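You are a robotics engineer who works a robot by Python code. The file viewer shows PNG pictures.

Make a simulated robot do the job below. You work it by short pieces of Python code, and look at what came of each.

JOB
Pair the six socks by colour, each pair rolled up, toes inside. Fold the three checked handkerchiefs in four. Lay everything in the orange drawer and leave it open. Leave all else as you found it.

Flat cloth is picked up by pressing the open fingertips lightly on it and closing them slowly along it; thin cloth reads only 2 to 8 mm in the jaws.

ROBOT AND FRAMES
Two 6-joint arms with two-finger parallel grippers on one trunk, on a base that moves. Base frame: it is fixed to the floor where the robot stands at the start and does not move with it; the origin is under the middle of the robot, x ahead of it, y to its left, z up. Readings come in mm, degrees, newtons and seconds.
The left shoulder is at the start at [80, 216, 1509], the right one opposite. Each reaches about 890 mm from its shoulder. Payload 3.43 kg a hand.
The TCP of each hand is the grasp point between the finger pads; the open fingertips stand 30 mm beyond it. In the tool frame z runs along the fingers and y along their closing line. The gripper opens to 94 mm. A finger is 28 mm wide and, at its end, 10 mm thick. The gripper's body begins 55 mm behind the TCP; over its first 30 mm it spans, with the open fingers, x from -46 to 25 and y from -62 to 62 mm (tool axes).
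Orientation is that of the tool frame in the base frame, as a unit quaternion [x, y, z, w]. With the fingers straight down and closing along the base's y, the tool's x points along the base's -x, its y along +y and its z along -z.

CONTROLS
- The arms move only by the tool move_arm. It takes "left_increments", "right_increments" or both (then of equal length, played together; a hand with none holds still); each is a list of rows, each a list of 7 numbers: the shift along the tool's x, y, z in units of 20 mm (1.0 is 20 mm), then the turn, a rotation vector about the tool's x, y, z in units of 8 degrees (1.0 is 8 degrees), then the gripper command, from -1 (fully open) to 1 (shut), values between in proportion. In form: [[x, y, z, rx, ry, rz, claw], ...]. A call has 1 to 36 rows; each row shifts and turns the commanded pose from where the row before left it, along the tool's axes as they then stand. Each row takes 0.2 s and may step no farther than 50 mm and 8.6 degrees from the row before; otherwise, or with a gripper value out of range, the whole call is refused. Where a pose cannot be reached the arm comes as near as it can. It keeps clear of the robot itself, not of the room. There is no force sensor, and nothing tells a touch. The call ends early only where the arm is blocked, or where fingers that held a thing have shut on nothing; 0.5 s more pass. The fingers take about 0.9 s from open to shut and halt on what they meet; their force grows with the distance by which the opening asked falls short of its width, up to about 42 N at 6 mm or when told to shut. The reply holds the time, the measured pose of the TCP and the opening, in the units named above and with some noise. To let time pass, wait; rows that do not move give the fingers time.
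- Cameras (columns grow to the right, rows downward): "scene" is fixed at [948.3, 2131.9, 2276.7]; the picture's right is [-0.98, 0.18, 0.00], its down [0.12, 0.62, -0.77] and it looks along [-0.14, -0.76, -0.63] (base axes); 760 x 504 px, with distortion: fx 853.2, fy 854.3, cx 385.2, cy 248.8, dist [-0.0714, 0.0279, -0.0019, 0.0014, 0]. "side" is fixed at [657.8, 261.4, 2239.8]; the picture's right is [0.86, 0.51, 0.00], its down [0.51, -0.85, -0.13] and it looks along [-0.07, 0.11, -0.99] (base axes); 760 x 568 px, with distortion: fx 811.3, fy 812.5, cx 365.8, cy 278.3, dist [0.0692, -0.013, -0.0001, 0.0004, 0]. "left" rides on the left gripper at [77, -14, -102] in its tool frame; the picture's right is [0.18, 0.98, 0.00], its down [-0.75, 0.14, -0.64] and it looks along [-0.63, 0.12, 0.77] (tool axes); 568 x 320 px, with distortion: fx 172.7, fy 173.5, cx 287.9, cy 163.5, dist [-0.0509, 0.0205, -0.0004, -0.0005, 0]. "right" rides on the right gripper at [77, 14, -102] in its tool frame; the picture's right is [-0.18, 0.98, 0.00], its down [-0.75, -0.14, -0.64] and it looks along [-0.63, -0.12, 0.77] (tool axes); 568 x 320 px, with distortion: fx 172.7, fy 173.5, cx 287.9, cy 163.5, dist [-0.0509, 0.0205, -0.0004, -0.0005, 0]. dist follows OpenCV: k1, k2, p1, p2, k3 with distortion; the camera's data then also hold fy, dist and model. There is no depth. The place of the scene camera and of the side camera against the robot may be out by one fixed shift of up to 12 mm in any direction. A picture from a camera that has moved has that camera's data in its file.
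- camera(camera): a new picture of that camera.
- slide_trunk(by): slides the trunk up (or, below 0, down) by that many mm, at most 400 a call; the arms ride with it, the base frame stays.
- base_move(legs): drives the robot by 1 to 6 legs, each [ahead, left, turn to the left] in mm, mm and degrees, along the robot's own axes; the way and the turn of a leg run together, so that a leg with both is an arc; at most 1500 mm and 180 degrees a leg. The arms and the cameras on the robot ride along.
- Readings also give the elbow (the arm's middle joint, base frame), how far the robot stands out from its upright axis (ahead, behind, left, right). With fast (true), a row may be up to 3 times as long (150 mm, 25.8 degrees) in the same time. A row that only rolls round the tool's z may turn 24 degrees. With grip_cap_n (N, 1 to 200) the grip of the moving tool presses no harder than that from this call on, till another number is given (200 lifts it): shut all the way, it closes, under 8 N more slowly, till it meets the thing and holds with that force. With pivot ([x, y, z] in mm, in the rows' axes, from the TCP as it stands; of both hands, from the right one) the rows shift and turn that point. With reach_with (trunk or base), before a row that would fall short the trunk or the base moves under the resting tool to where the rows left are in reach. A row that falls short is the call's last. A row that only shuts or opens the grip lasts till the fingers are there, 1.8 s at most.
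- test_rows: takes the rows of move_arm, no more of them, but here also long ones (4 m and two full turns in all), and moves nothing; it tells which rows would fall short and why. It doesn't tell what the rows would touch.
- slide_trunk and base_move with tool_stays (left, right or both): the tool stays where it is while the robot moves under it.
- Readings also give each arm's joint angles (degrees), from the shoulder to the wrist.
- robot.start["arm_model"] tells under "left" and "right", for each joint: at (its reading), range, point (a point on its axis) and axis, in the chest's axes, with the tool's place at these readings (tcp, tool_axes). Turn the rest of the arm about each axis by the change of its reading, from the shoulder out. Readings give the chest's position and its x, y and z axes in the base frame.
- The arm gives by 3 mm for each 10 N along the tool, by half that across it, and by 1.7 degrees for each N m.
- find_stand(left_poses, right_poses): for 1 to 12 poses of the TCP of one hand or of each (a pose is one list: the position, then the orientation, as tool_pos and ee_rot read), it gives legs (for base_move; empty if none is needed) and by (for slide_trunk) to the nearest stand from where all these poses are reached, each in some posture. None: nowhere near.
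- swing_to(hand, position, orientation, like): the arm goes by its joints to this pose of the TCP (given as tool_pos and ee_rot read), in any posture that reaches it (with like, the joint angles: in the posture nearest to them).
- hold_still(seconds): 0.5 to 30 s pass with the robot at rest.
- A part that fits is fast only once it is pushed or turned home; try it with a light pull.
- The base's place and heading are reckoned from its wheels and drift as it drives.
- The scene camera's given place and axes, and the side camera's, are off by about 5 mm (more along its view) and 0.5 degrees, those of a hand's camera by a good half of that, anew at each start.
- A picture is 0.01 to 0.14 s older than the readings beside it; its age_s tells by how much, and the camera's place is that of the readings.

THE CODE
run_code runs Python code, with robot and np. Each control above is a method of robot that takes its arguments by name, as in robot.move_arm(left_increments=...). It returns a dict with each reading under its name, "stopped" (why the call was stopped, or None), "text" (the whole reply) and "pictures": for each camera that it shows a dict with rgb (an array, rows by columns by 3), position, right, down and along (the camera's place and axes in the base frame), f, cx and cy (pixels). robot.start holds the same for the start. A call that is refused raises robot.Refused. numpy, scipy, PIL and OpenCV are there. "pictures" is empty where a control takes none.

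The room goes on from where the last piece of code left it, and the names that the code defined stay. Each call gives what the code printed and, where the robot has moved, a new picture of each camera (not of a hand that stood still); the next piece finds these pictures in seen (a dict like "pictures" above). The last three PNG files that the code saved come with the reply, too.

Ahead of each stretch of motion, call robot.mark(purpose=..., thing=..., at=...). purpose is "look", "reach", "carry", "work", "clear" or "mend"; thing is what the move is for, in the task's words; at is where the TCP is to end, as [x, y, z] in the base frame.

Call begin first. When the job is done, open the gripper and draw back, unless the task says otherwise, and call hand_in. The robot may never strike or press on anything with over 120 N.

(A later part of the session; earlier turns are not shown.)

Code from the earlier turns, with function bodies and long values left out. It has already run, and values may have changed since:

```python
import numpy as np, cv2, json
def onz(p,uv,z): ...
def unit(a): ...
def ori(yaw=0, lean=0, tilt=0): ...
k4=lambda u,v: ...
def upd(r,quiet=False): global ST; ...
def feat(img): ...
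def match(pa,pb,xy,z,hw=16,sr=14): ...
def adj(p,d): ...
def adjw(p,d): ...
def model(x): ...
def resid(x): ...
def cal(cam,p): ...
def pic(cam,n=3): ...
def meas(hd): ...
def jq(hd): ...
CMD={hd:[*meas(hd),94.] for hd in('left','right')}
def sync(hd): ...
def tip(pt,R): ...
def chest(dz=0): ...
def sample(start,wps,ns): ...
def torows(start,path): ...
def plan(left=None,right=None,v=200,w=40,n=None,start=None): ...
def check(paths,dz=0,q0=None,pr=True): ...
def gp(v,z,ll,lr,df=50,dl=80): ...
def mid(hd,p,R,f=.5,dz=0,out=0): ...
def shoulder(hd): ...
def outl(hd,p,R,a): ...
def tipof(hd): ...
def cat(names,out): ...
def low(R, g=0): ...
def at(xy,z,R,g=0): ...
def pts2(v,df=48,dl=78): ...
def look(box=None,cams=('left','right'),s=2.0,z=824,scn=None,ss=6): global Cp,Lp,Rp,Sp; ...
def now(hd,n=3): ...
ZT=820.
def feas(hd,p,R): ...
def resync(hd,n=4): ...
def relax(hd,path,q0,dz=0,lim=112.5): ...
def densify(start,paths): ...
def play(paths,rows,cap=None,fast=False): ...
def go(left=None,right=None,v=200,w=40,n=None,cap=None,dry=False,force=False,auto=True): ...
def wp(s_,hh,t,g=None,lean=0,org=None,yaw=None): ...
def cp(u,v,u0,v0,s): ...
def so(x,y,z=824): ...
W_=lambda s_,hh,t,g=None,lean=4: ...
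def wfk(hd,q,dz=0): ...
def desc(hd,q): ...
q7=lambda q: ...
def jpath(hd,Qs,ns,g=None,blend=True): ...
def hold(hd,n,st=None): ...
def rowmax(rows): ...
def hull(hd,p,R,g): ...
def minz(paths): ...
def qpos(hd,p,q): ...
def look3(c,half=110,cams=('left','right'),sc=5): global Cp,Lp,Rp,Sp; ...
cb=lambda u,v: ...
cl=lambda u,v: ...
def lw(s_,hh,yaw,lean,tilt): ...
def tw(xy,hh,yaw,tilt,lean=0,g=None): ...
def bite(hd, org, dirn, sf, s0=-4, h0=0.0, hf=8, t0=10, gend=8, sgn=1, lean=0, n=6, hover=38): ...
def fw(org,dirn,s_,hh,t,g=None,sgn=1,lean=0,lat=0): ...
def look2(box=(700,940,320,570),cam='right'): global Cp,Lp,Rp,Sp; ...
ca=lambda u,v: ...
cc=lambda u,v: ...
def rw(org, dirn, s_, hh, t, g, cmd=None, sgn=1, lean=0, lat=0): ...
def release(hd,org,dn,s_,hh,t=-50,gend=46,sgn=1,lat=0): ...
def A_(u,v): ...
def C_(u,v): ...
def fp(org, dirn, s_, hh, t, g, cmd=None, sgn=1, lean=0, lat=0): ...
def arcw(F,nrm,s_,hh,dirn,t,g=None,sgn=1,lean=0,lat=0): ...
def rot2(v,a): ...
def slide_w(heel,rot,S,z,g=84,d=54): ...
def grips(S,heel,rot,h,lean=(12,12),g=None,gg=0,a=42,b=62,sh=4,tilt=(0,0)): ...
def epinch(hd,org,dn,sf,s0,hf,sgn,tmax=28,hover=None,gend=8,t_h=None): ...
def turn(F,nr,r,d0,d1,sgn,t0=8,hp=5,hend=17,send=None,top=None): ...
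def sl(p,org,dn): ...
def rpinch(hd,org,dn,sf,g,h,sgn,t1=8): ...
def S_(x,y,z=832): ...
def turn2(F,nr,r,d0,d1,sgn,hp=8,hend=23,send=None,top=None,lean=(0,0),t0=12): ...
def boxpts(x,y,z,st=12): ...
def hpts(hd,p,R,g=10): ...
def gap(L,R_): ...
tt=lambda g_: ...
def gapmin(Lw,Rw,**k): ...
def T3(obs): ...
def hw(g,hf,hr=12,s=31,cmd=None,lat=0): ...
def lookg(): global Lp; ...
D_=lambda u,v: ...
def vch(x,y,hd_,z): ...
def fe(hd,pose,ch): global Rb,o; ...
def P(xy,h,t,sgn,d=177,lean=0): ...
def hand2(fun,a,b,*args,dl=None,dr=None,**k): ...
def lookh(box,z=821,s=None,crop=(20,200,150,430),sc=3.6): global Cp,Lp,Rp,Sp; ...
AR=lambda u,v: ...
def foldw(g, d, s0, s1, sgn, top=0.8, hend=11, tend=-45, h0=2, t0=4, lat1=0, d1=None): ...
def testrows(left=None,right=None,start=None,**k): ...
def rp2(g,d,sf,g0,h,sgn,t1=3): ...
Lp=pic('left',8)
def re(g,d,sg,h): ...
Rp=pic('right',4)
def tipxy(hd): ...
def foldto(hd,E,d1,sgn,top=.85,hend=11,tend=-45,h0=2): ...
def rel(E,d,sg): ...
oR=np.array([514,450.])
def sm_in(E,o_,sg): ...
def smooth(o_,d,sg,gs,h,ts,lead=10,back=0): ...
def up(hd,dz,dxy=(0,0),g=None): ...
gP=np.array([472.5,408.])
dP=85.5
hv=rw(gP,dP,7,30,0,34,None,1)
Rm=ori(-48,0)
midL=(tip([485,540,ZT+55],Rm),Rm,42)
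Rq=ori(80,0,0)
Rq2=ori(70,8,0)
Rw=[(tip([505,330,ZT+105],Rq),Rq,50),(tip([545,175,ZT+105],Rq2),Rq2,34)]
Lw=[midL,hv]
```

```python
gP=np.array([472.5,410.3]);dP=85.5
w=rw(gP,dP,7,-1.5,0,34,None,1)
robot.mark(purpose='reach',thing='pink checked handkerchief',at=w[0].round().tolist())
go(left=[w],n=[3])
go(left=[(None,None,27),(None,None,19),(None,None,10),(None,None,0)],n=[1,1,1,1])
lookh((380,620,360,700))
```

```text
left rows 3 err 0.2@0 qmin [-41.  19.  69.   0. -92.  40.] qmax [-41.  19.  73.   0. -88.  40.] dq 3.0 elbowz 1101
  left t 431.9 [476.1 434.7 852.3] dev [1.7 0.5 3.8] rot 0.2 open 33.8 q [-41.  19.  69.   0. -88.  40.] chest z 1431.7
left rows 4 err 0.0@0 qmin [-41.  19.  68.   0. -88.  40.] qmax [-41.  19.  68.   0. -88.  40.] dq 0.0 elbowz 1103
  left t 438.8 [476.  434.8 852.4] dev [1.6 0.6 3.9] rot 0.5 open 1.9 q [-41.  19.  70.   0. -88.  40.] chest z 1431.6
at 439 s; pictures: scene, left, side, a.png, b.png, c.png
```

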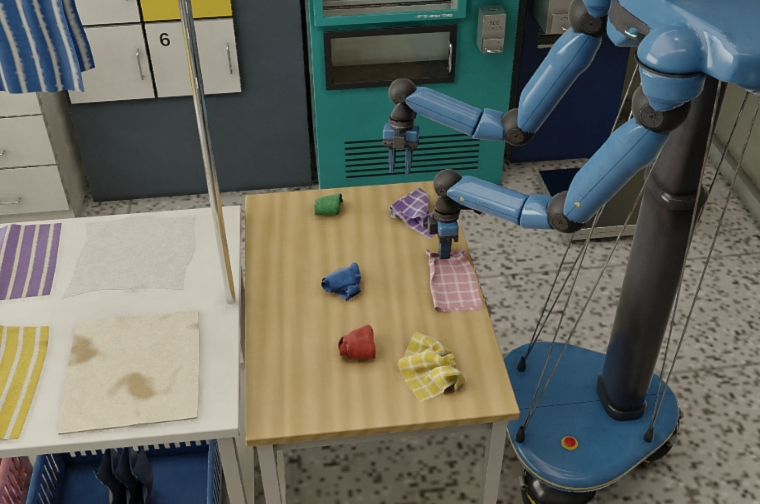

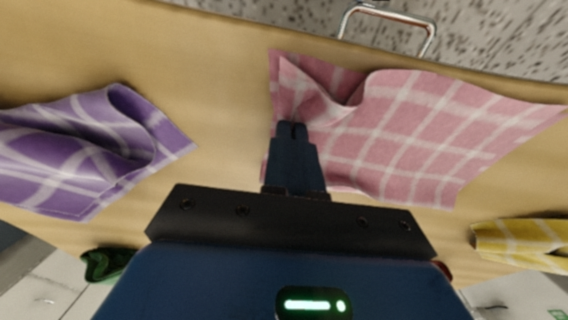

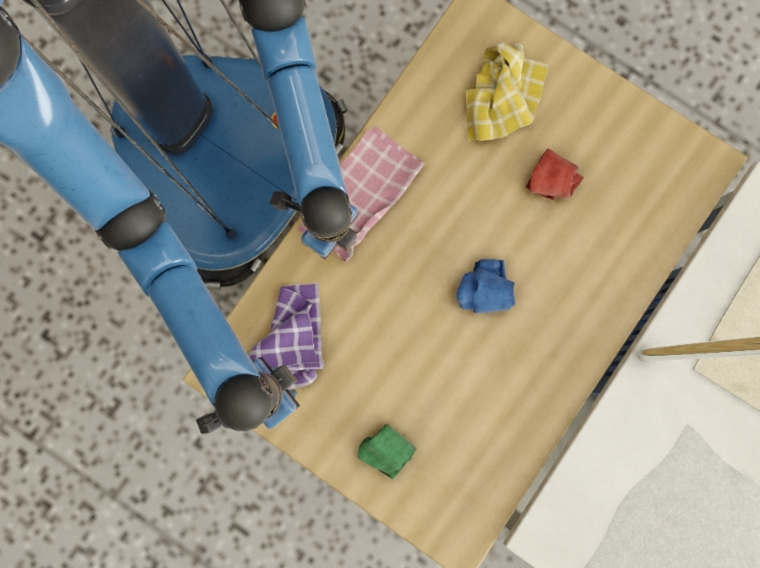

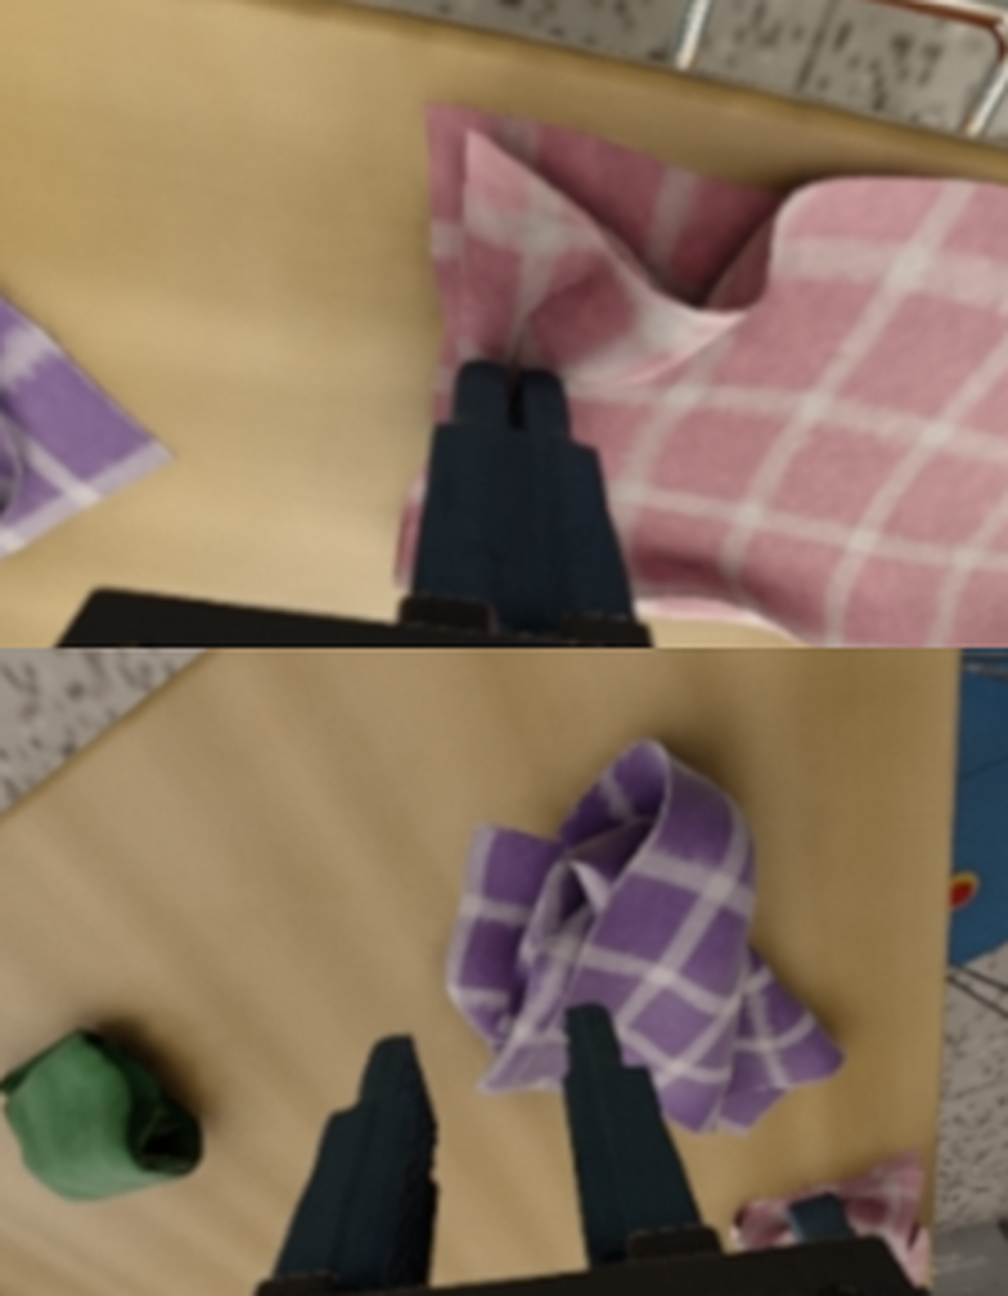

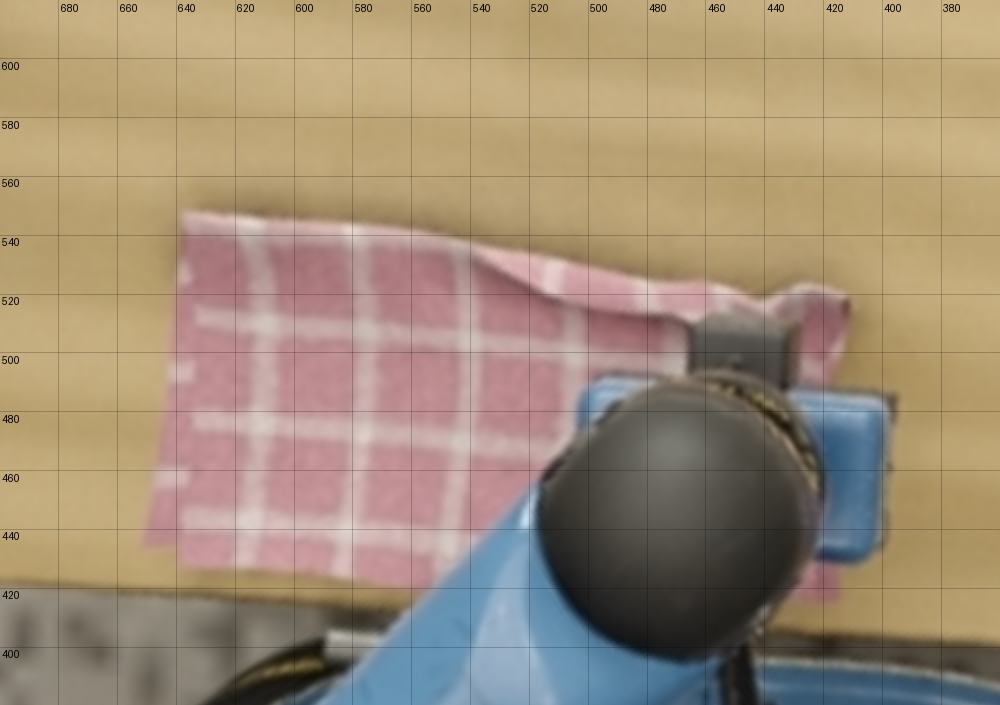

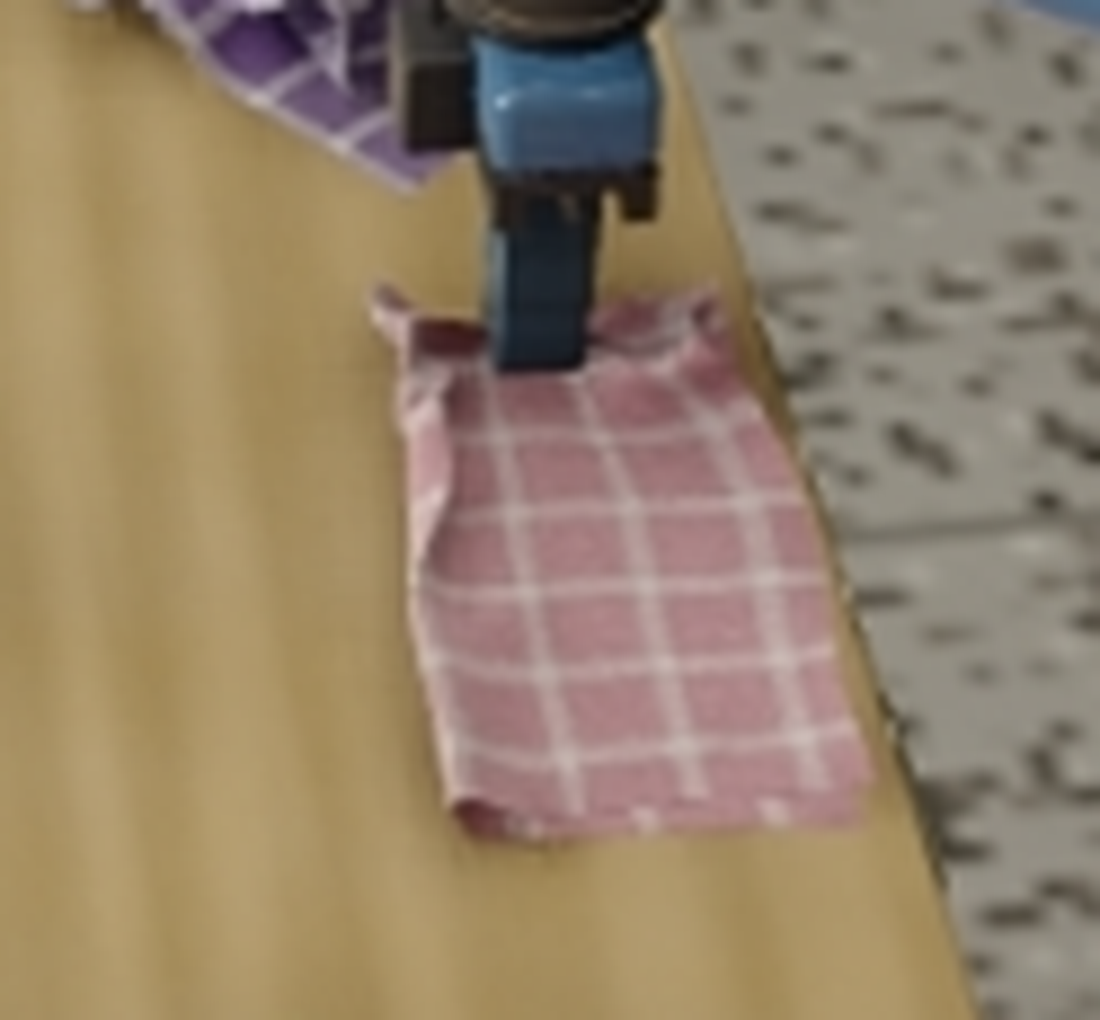

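```python
a0=tipxy('left');print(a0)
W=[fp(a0,dP,3,14,-2,2,0,1),fp(a0,dP,14,32,-8,2,0,1)]
robot.mark(purpose='work',thing='pink checked handkerchief',at=W[-1][0].round().tolist())
go(left=W,n=[2,2])
lookh((380,620,360,700))
```

```text
[474.4 434.2]
left rows 4 err 0.3@1 qmin [-41.  14.  71.   1. -91.  36.] qmax [-37.  19.  82.   7. -89.  40.] dq 5.0 elbowz 1089
  left t 440.2 [476.8 452.6 882.8] dev [1.1 1.2 1. ] rot 0.4 open 1.9 q [-37.  14.  83.   6. -91.  36.] chest z 1431.6
at 440 s; pictures: scene, left, side, a.png, b.png, c.png
```

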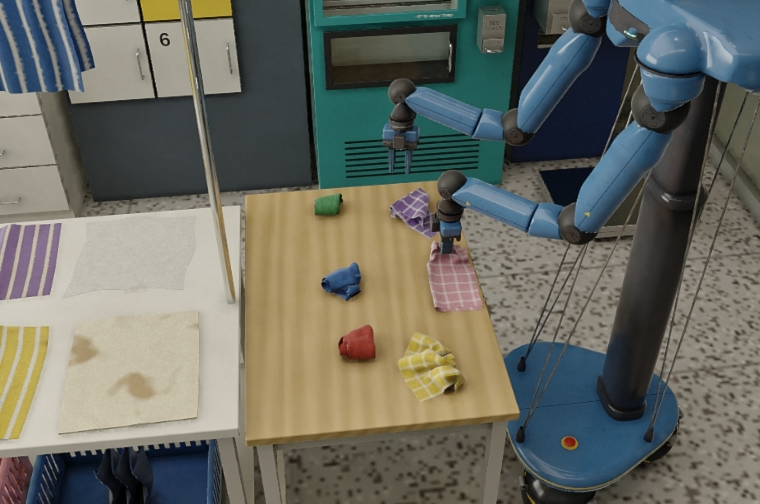

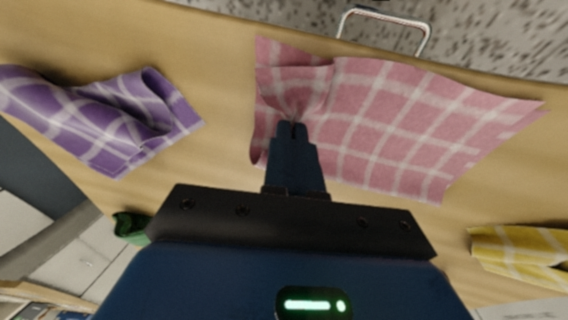

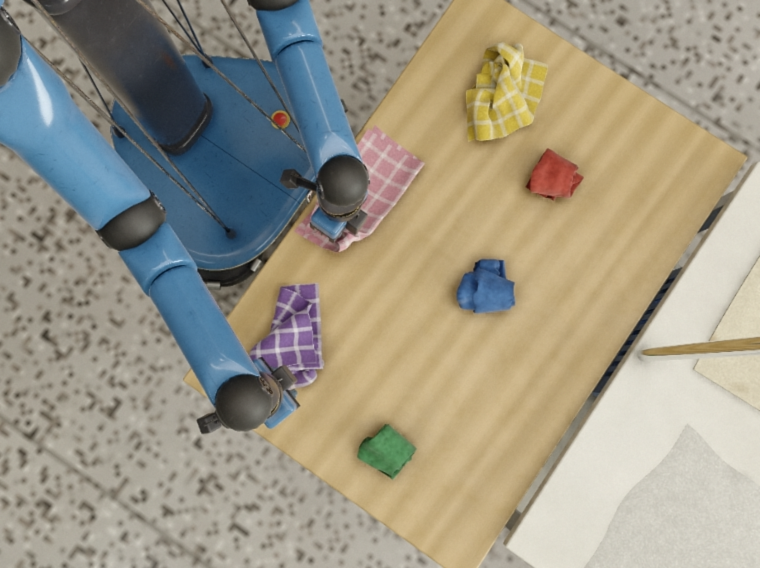

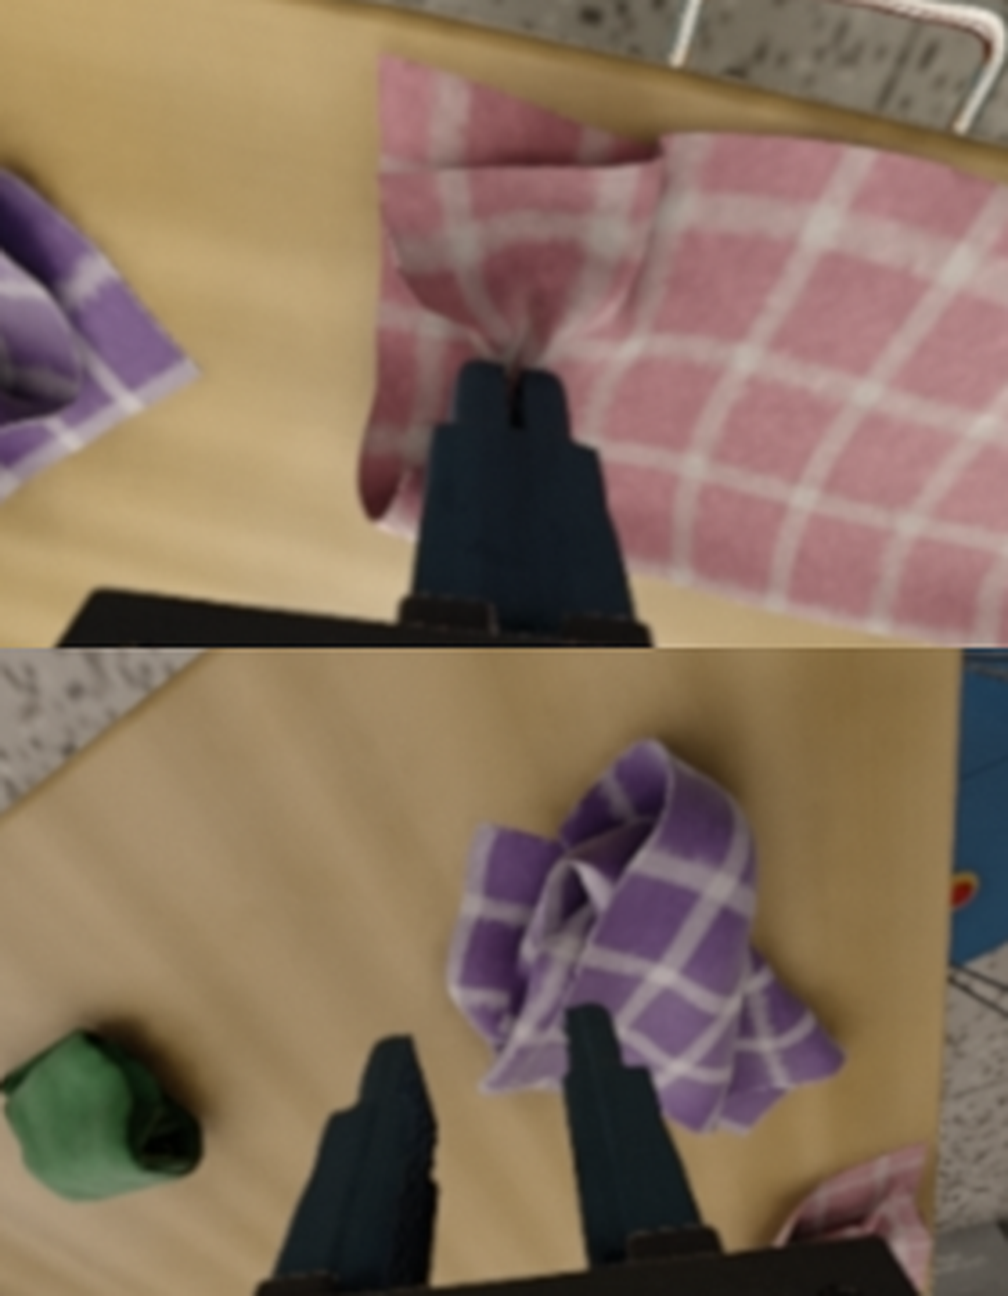

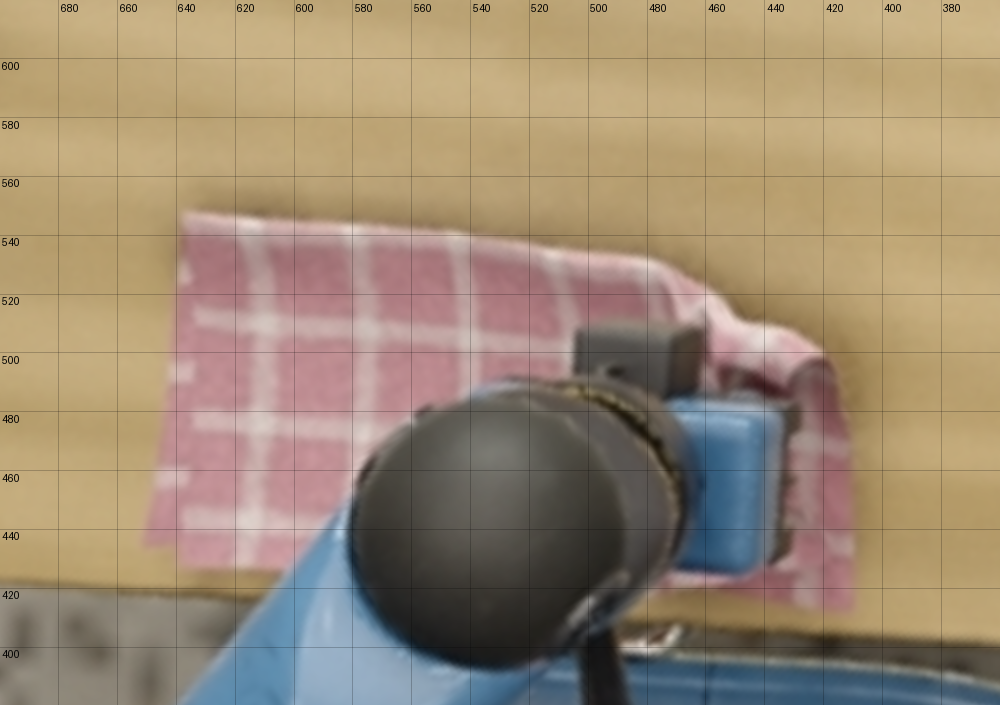

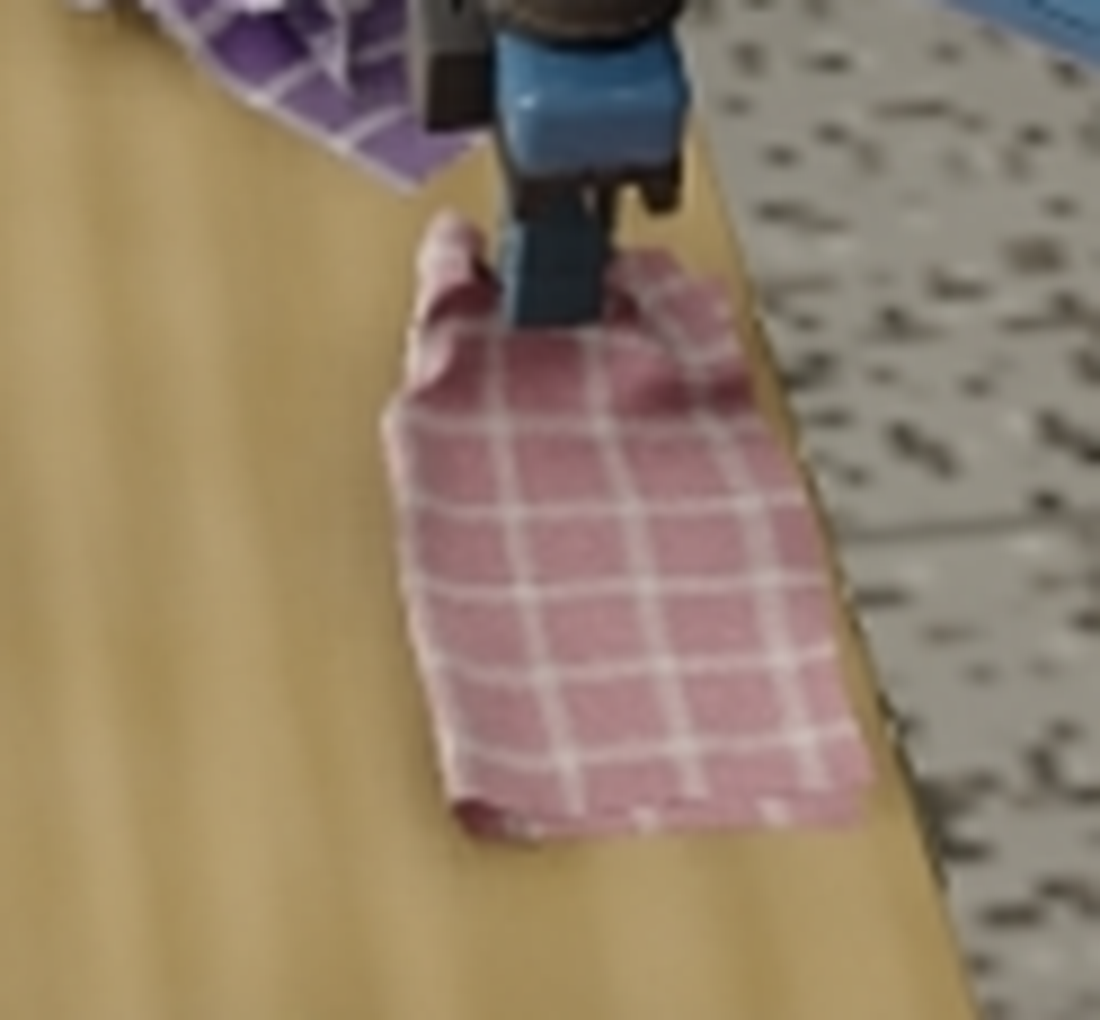

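```python
dR=dP+180;o_=gP+27*unit(dP)
W=[rw(o_,dR,2,14,1,2,0,-1),rw(o_,dR,5,0.6,0,2,0,-1)]
robot.mark(purpose='mend',thing='pink checked handkerchief',at=W[-1][0].round().tolist())
go(left=W,n=[2,2])
S=[rw(o_,dR,5,0.6,0,2,10,-1)]+[rw(o_,dR,5,0.4,t,g,min(g+8,42),-1) for g,t in ((10,0),(18,-.2),(26,-.4),(34,-.5),(42,-.5))]
go(left=S,n=[1]*6)
lookh((380,620,360,700))
```

```text
left rows 4 err 0.2@2 qmin [-42.  16.  69.   0. -91.  38.] qmax [-39.  20.  78.   4. -88.  40.] dq 5.0 elbowz 1094
  left t 441.8 [475.6 431.8 852.4] dev [1.5 0.6 1.8] rot 0.3 open 1.9 q [-41.  20.  69.   0. -88.  40.] chest z 1431.7
left rows 6 err 0.0@3 qmin [-44.  20.  64.  -0. -88.  40.] qmax [-42.  22.  69.   0. -87.  42.] dq 1.0 elbowz 1103
  left t 443.8 [473.9 411.2 852.5] dev [1.3 0.2 2.3] rot 0.3 open 42.1 q [-44.  22.  65.  -0. -87.  42.] chest z 1431.7
at 444 s; pictures: scene, left, side, a.png, b.png, c.png
```

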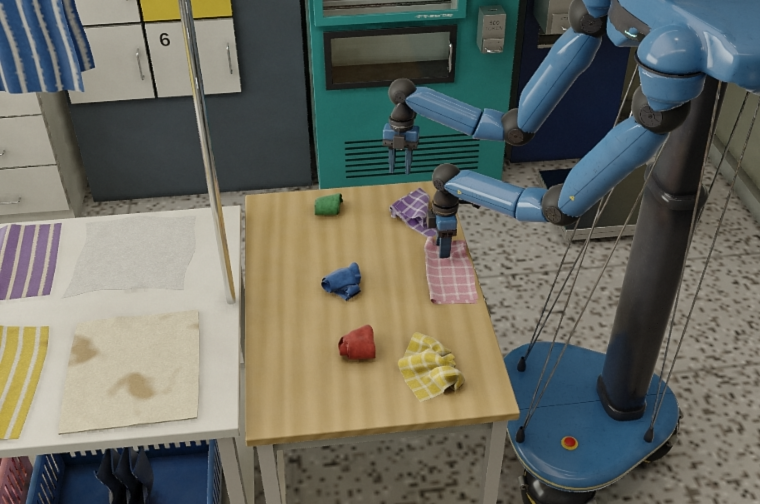

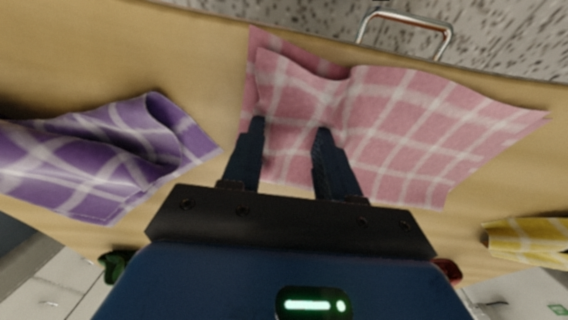

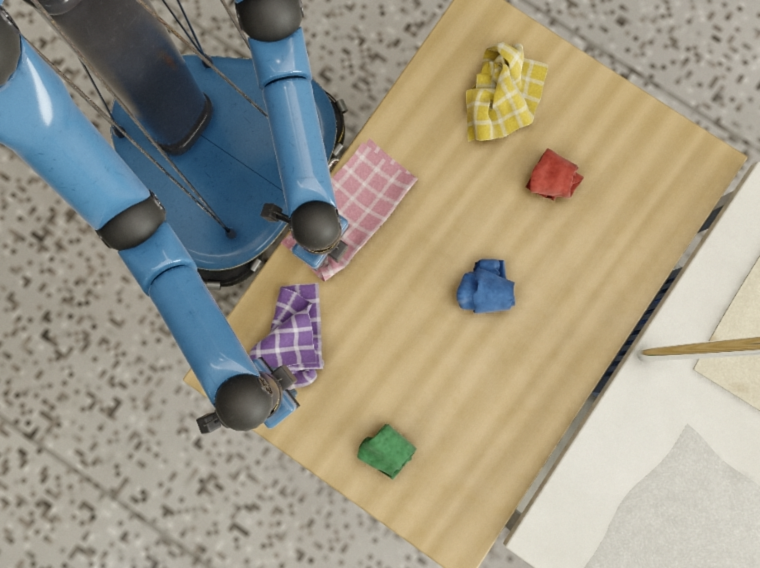

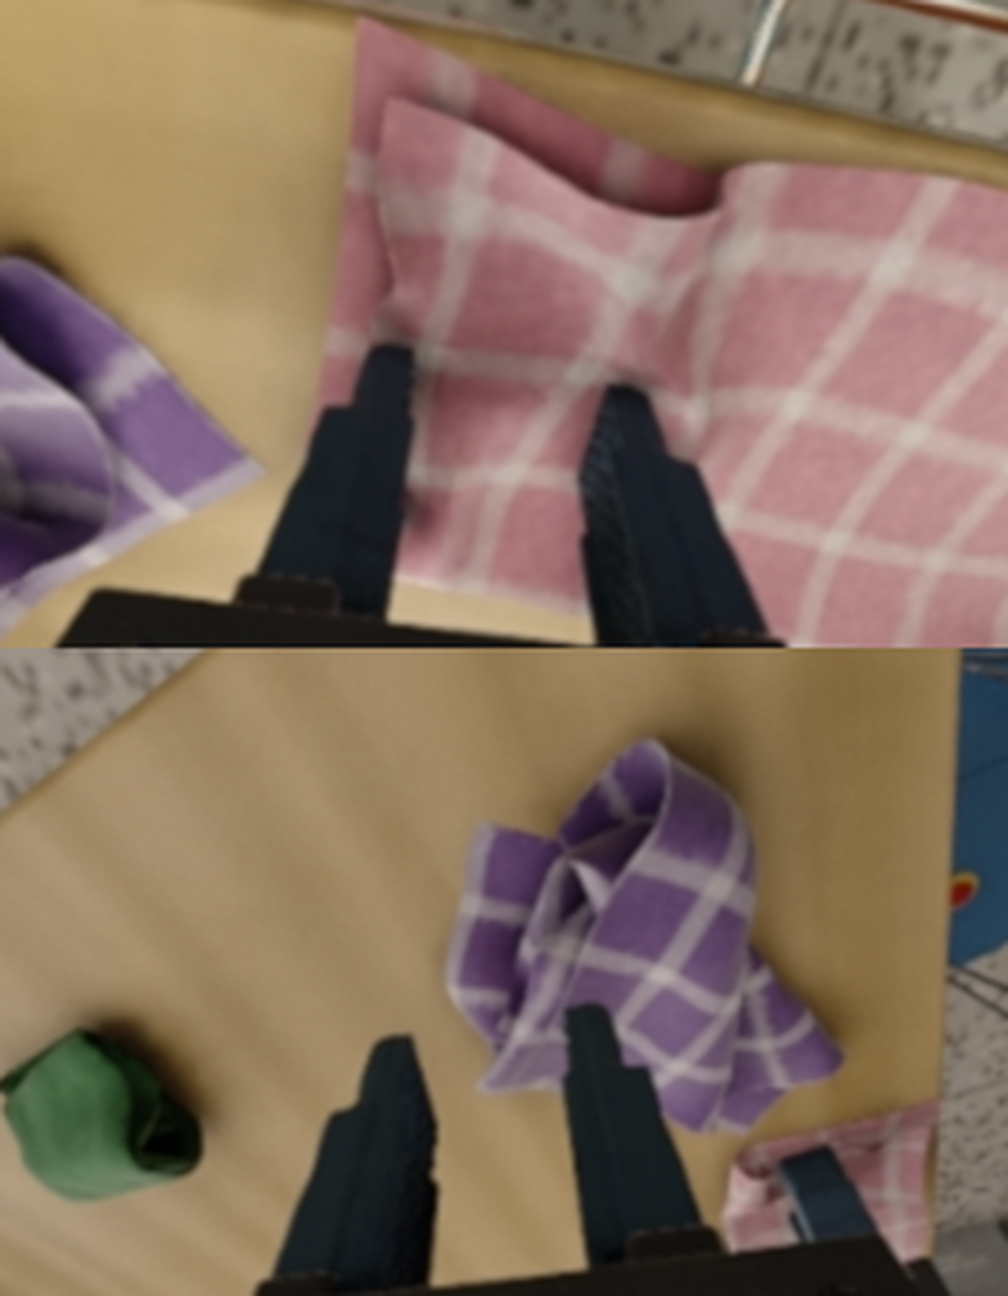

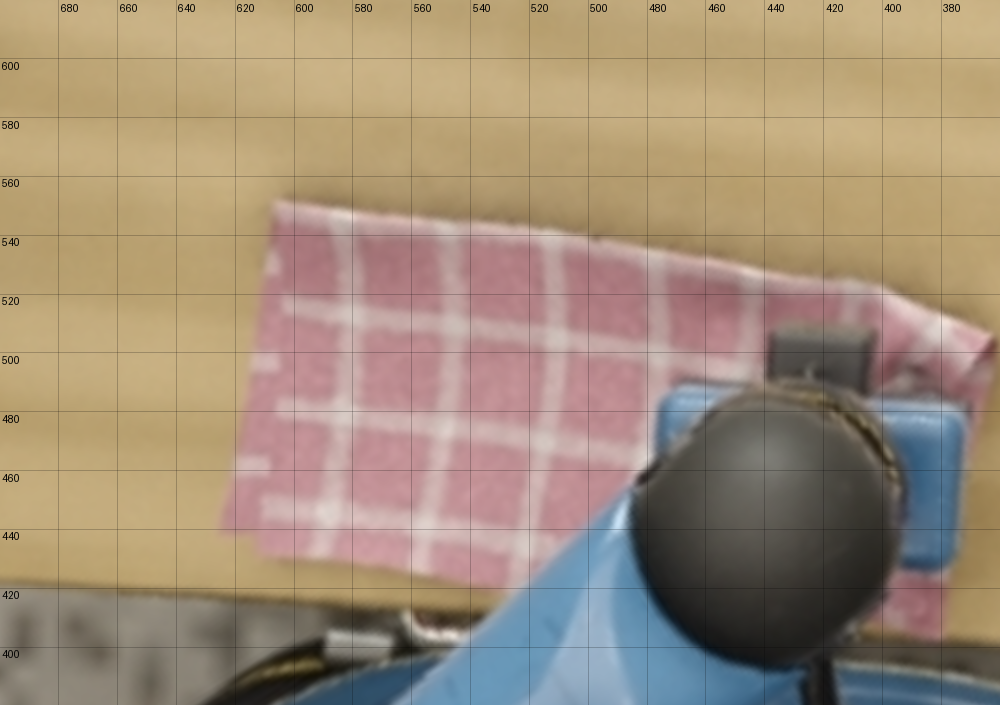

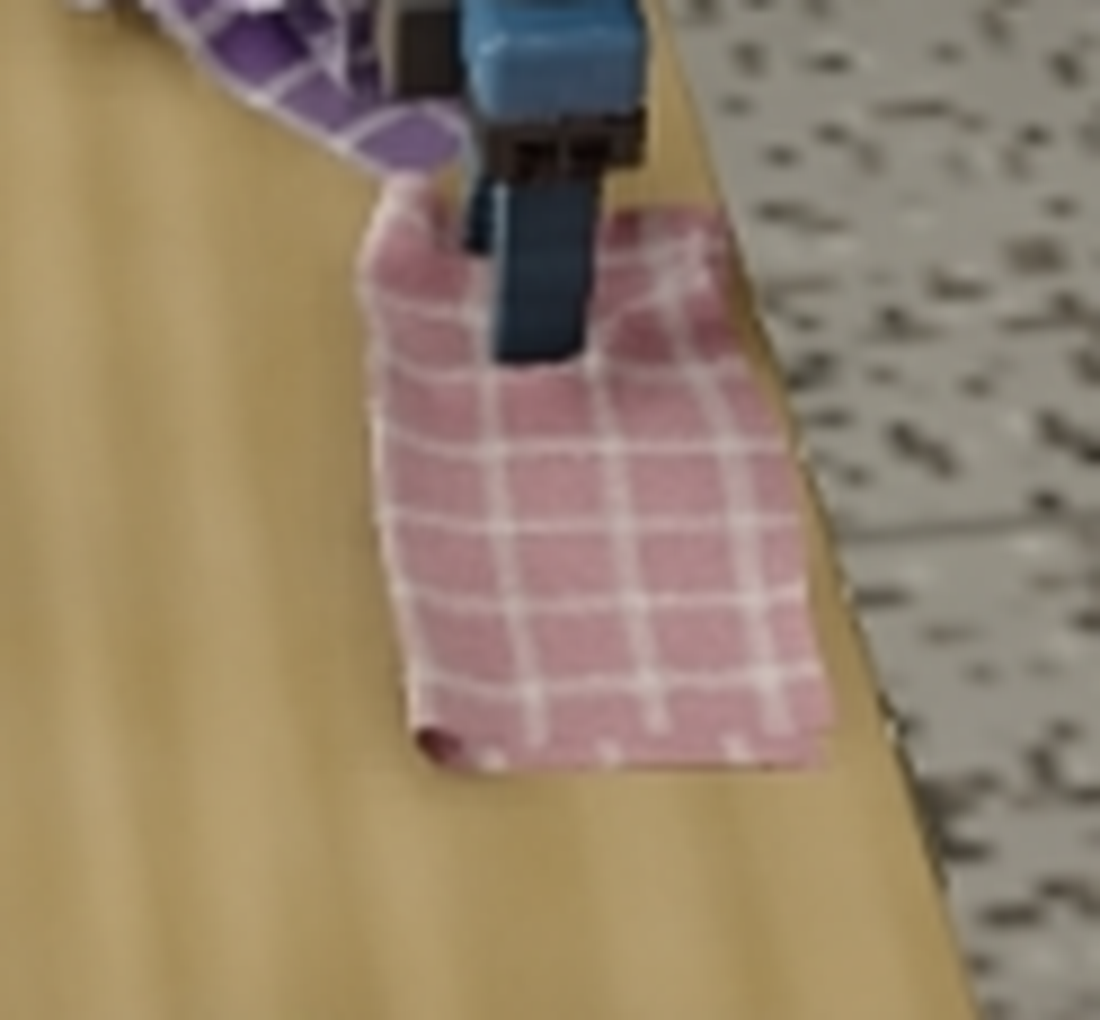

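```python
gL=np.array([484,617.]);dL=261.5
w=rw(gL,dL,7,22,0,34,None,-1)
p,R=CMD['left'][:2]
W=[(p+[0,2,16],R,42),((p+w[0])/2+[0,0,24],ori(-6.5),38),w]
robot.mark(purpose='reach',thing='pink checked handkerchief',at=w[0].round().tolist())
go(left=W,n=[1,3,3])
lookh((380,620,340,680))
```

```text
left rows 7 err 0.0@2 qmin [-43.   4.  68.  -0. -98.  18.] qmax [-23.  22.  93.   0. -90.  42.] dq 7.0 elbowz 1073
  left t 446.0 [481.  594.1 872. ] dev [0.5 0.8 0. ] rot 0.4 open 33.1 q [-23.   4.  94.   0. -97.  18.] chest z 1431.6
at 446 s; pictures: scene, left, side, a.png, b.png, c.png
```

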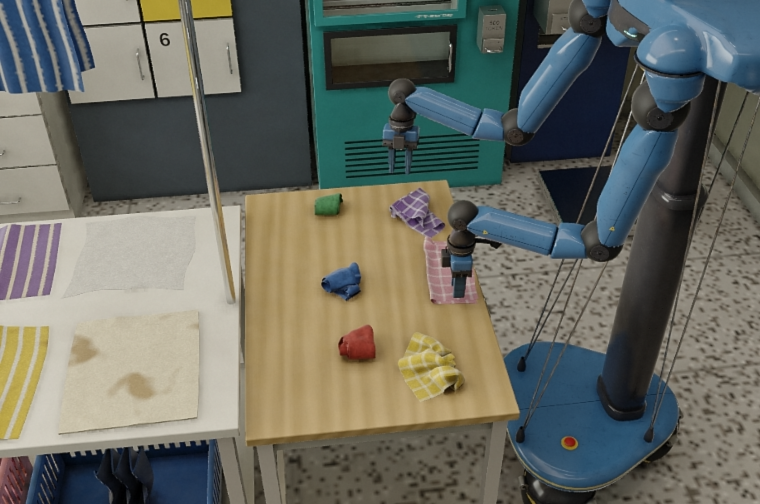

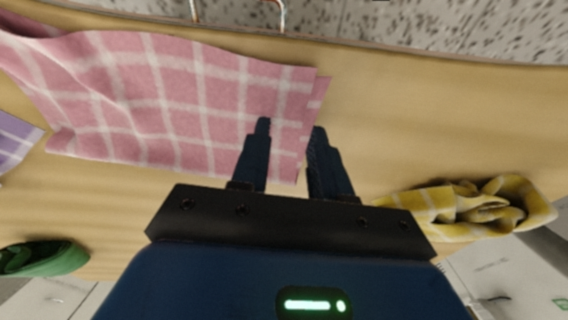

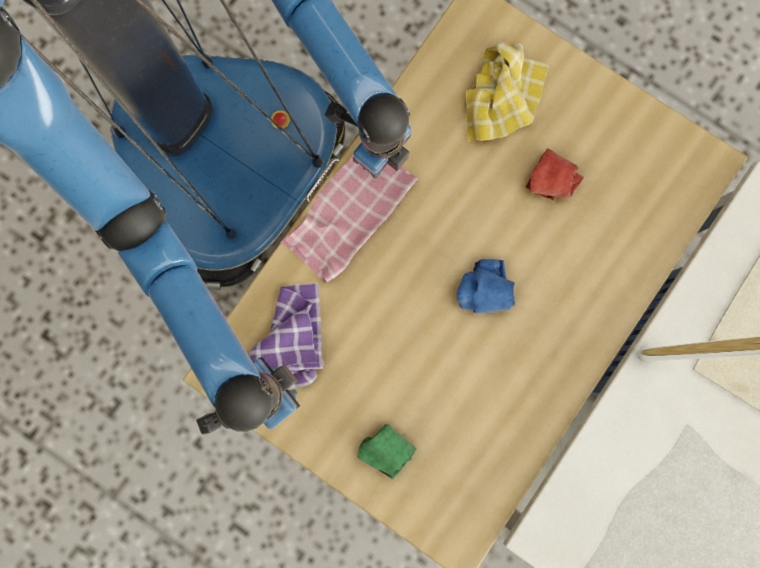

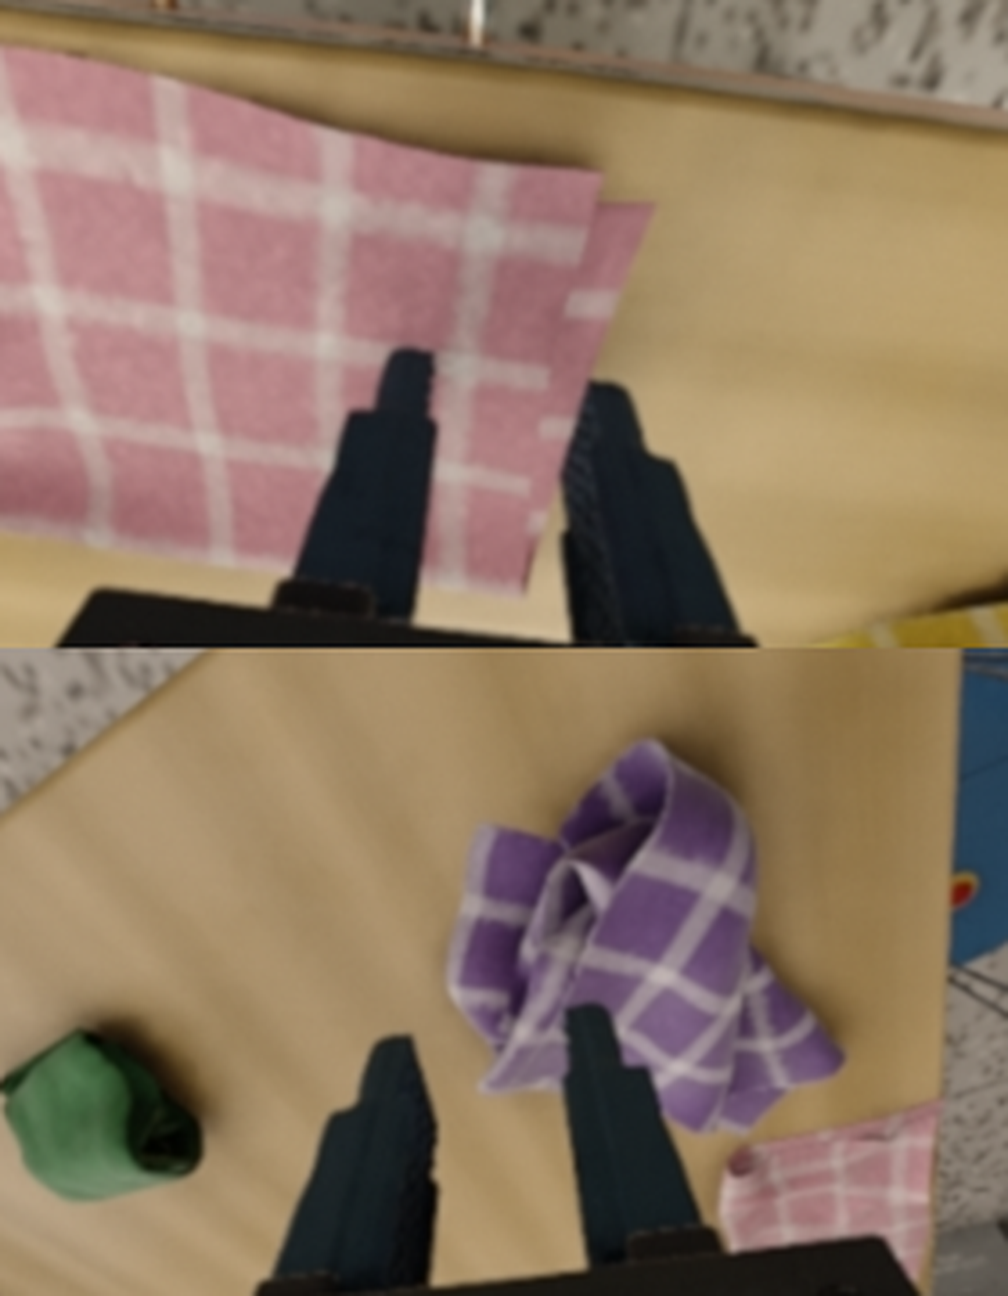

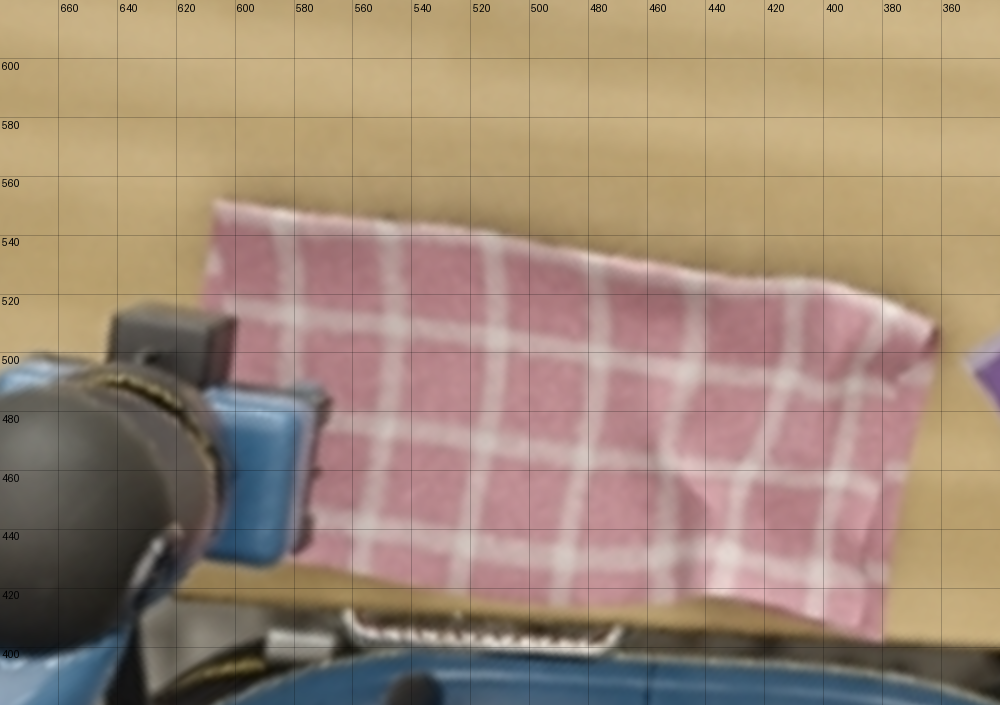

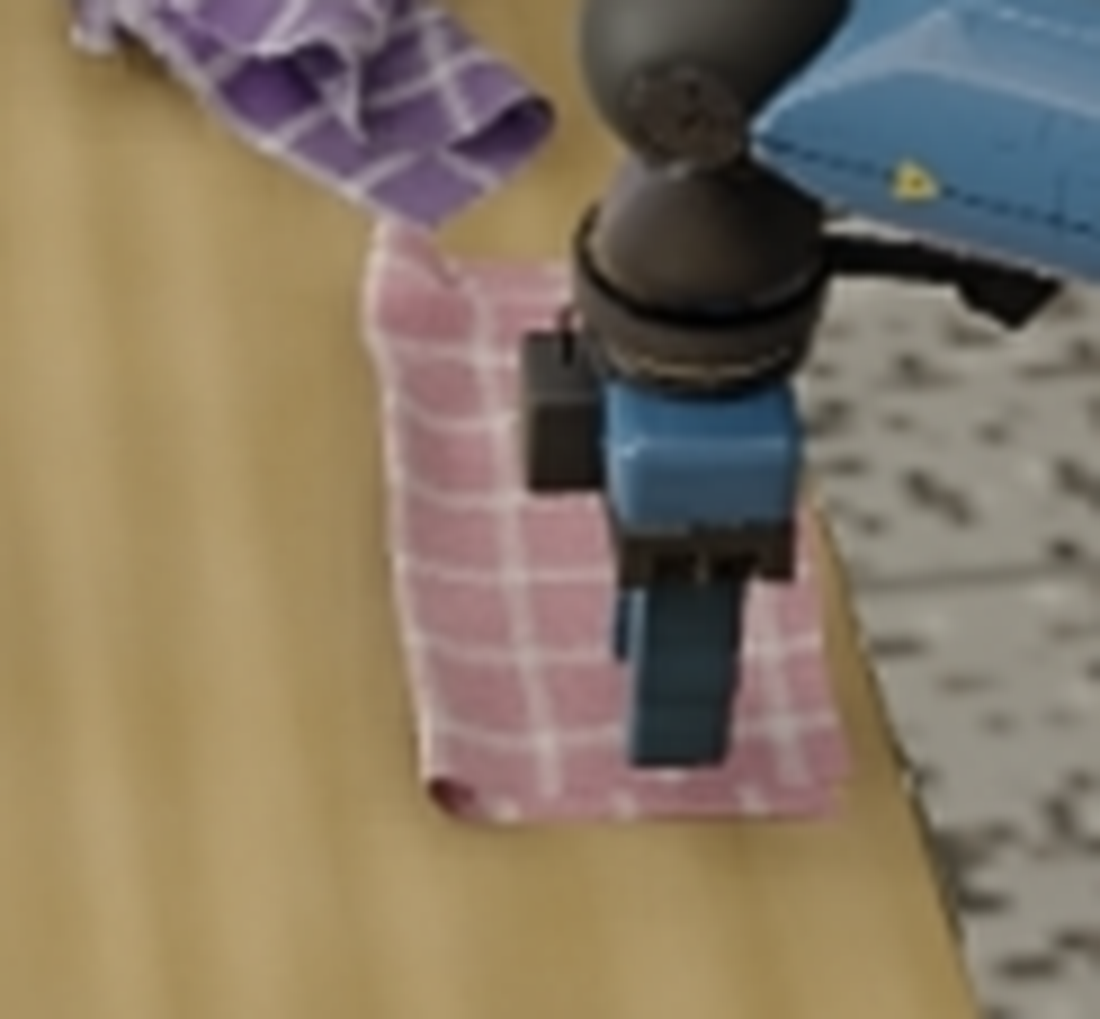

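```python
for nm,pts in (('bottom',[(655,203),(612,310),(590,372),(568,432),(545,515)]),('top',[(602,172),(583,250),(566,312),(548,378),(528,488)])):
    for q in pts:
        P=onz(Lp,A_(*q),821.5 if nm=='bottom' else 822.5)[:2];print(nm,P.round(1),'s',round((P-gL)@unit(dL),1),'lat',round((P-gL)@unit(dL+90),1))
print(now('left')[0],CMD['left'][0])
```

```text
bottom [437.9 626.9] s -2.9 lat -47.0
bottom [462.6 620.9] s -0.7 lat -21.8
bottom [479.4 617.7] s 0.0 lat -4.6
bottom [498.  613.9] s 1.0 lat 14.3
bottom [528.4 610. ] s 0.3 lat 45.0
top [432.1 614.1] s 10.6 lat -50.9
top [448.4 611.9] s 10.3 lat -34.5
top [463.2 609.6] s 10.4 lat -19.5
top [481.1 606.7] s 10.6 lat -1.4
top [517.3 603.9] s 8.0 lat 34.9
[480.7 593.3 871.7] [480.5 593.3 872. ]
at 446 s; pictures: none, as the robot has not moved
```

```python
def apinch(org,d,sf,g0,h,t,sg,step=4.5):
    gs=list(np.arange(g0,6,-step))+[3]
    W=[fp(org,d,sf,h-.1,t,g0-.4,gs[1],sg)]
    for i in range(1,len(gs)):W.append(fp(org,d,sf,h,t,gs[i],gs[i+1] if i+2<len(gs) else 0,sg))
    W.append(fp(org,d,sf,h+.2,t,3,0,sg))
    return W
w=fp(gL,dL,42,-1.5,.9,34,None,-1)
robot.mark(purpose='reach',thing='pink checked handkerchief',at=w[0].round().tolist())
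go(left=[w],n=[3])
W=apinch(gL,dL,42,34,-1.5,.9,-1);print([x[2] for x in W])
go(left=W,n=[1]*len(W))
lookh((380,620,340,680))
```

```text
left rows 3 err 0.2@1 qmin [-23.   4.  89.   0. -96.  18.] qmax [-23.   4.  92.   1. -93.  18.] dq 2.0 elbowz 1073
  left t 447.1 [481.5 593.4 851.8] dev [1.1 0.7 3.6] rot 0.5 open 33.1 q [-23.   4.  90.   0. -93.  18.] chest z 1431.8
[np.float64(29.5), np.float64(25.0), np.float64(20.5), np.float64(16.0), np.float64(11.5), np.float64(7.0), 0, 0, 0]
left rows 9 err 0.2@8 qmin [-25.   4.  88.   1. -93.  18.] qmax [-23.   5.  89.   1. -93.  20.] dq 0.0 elbowz 1073
  left t 449.3 [479.6 578.7 852.1] dev [1.5 1.3 3.4] rot 0.3 open 1.9 q [-25.   5.  88.   1. -94.  20.] chest z 1431.6
at 449 s; pictures: scene, left, side, a.png, b.png, c.png
```

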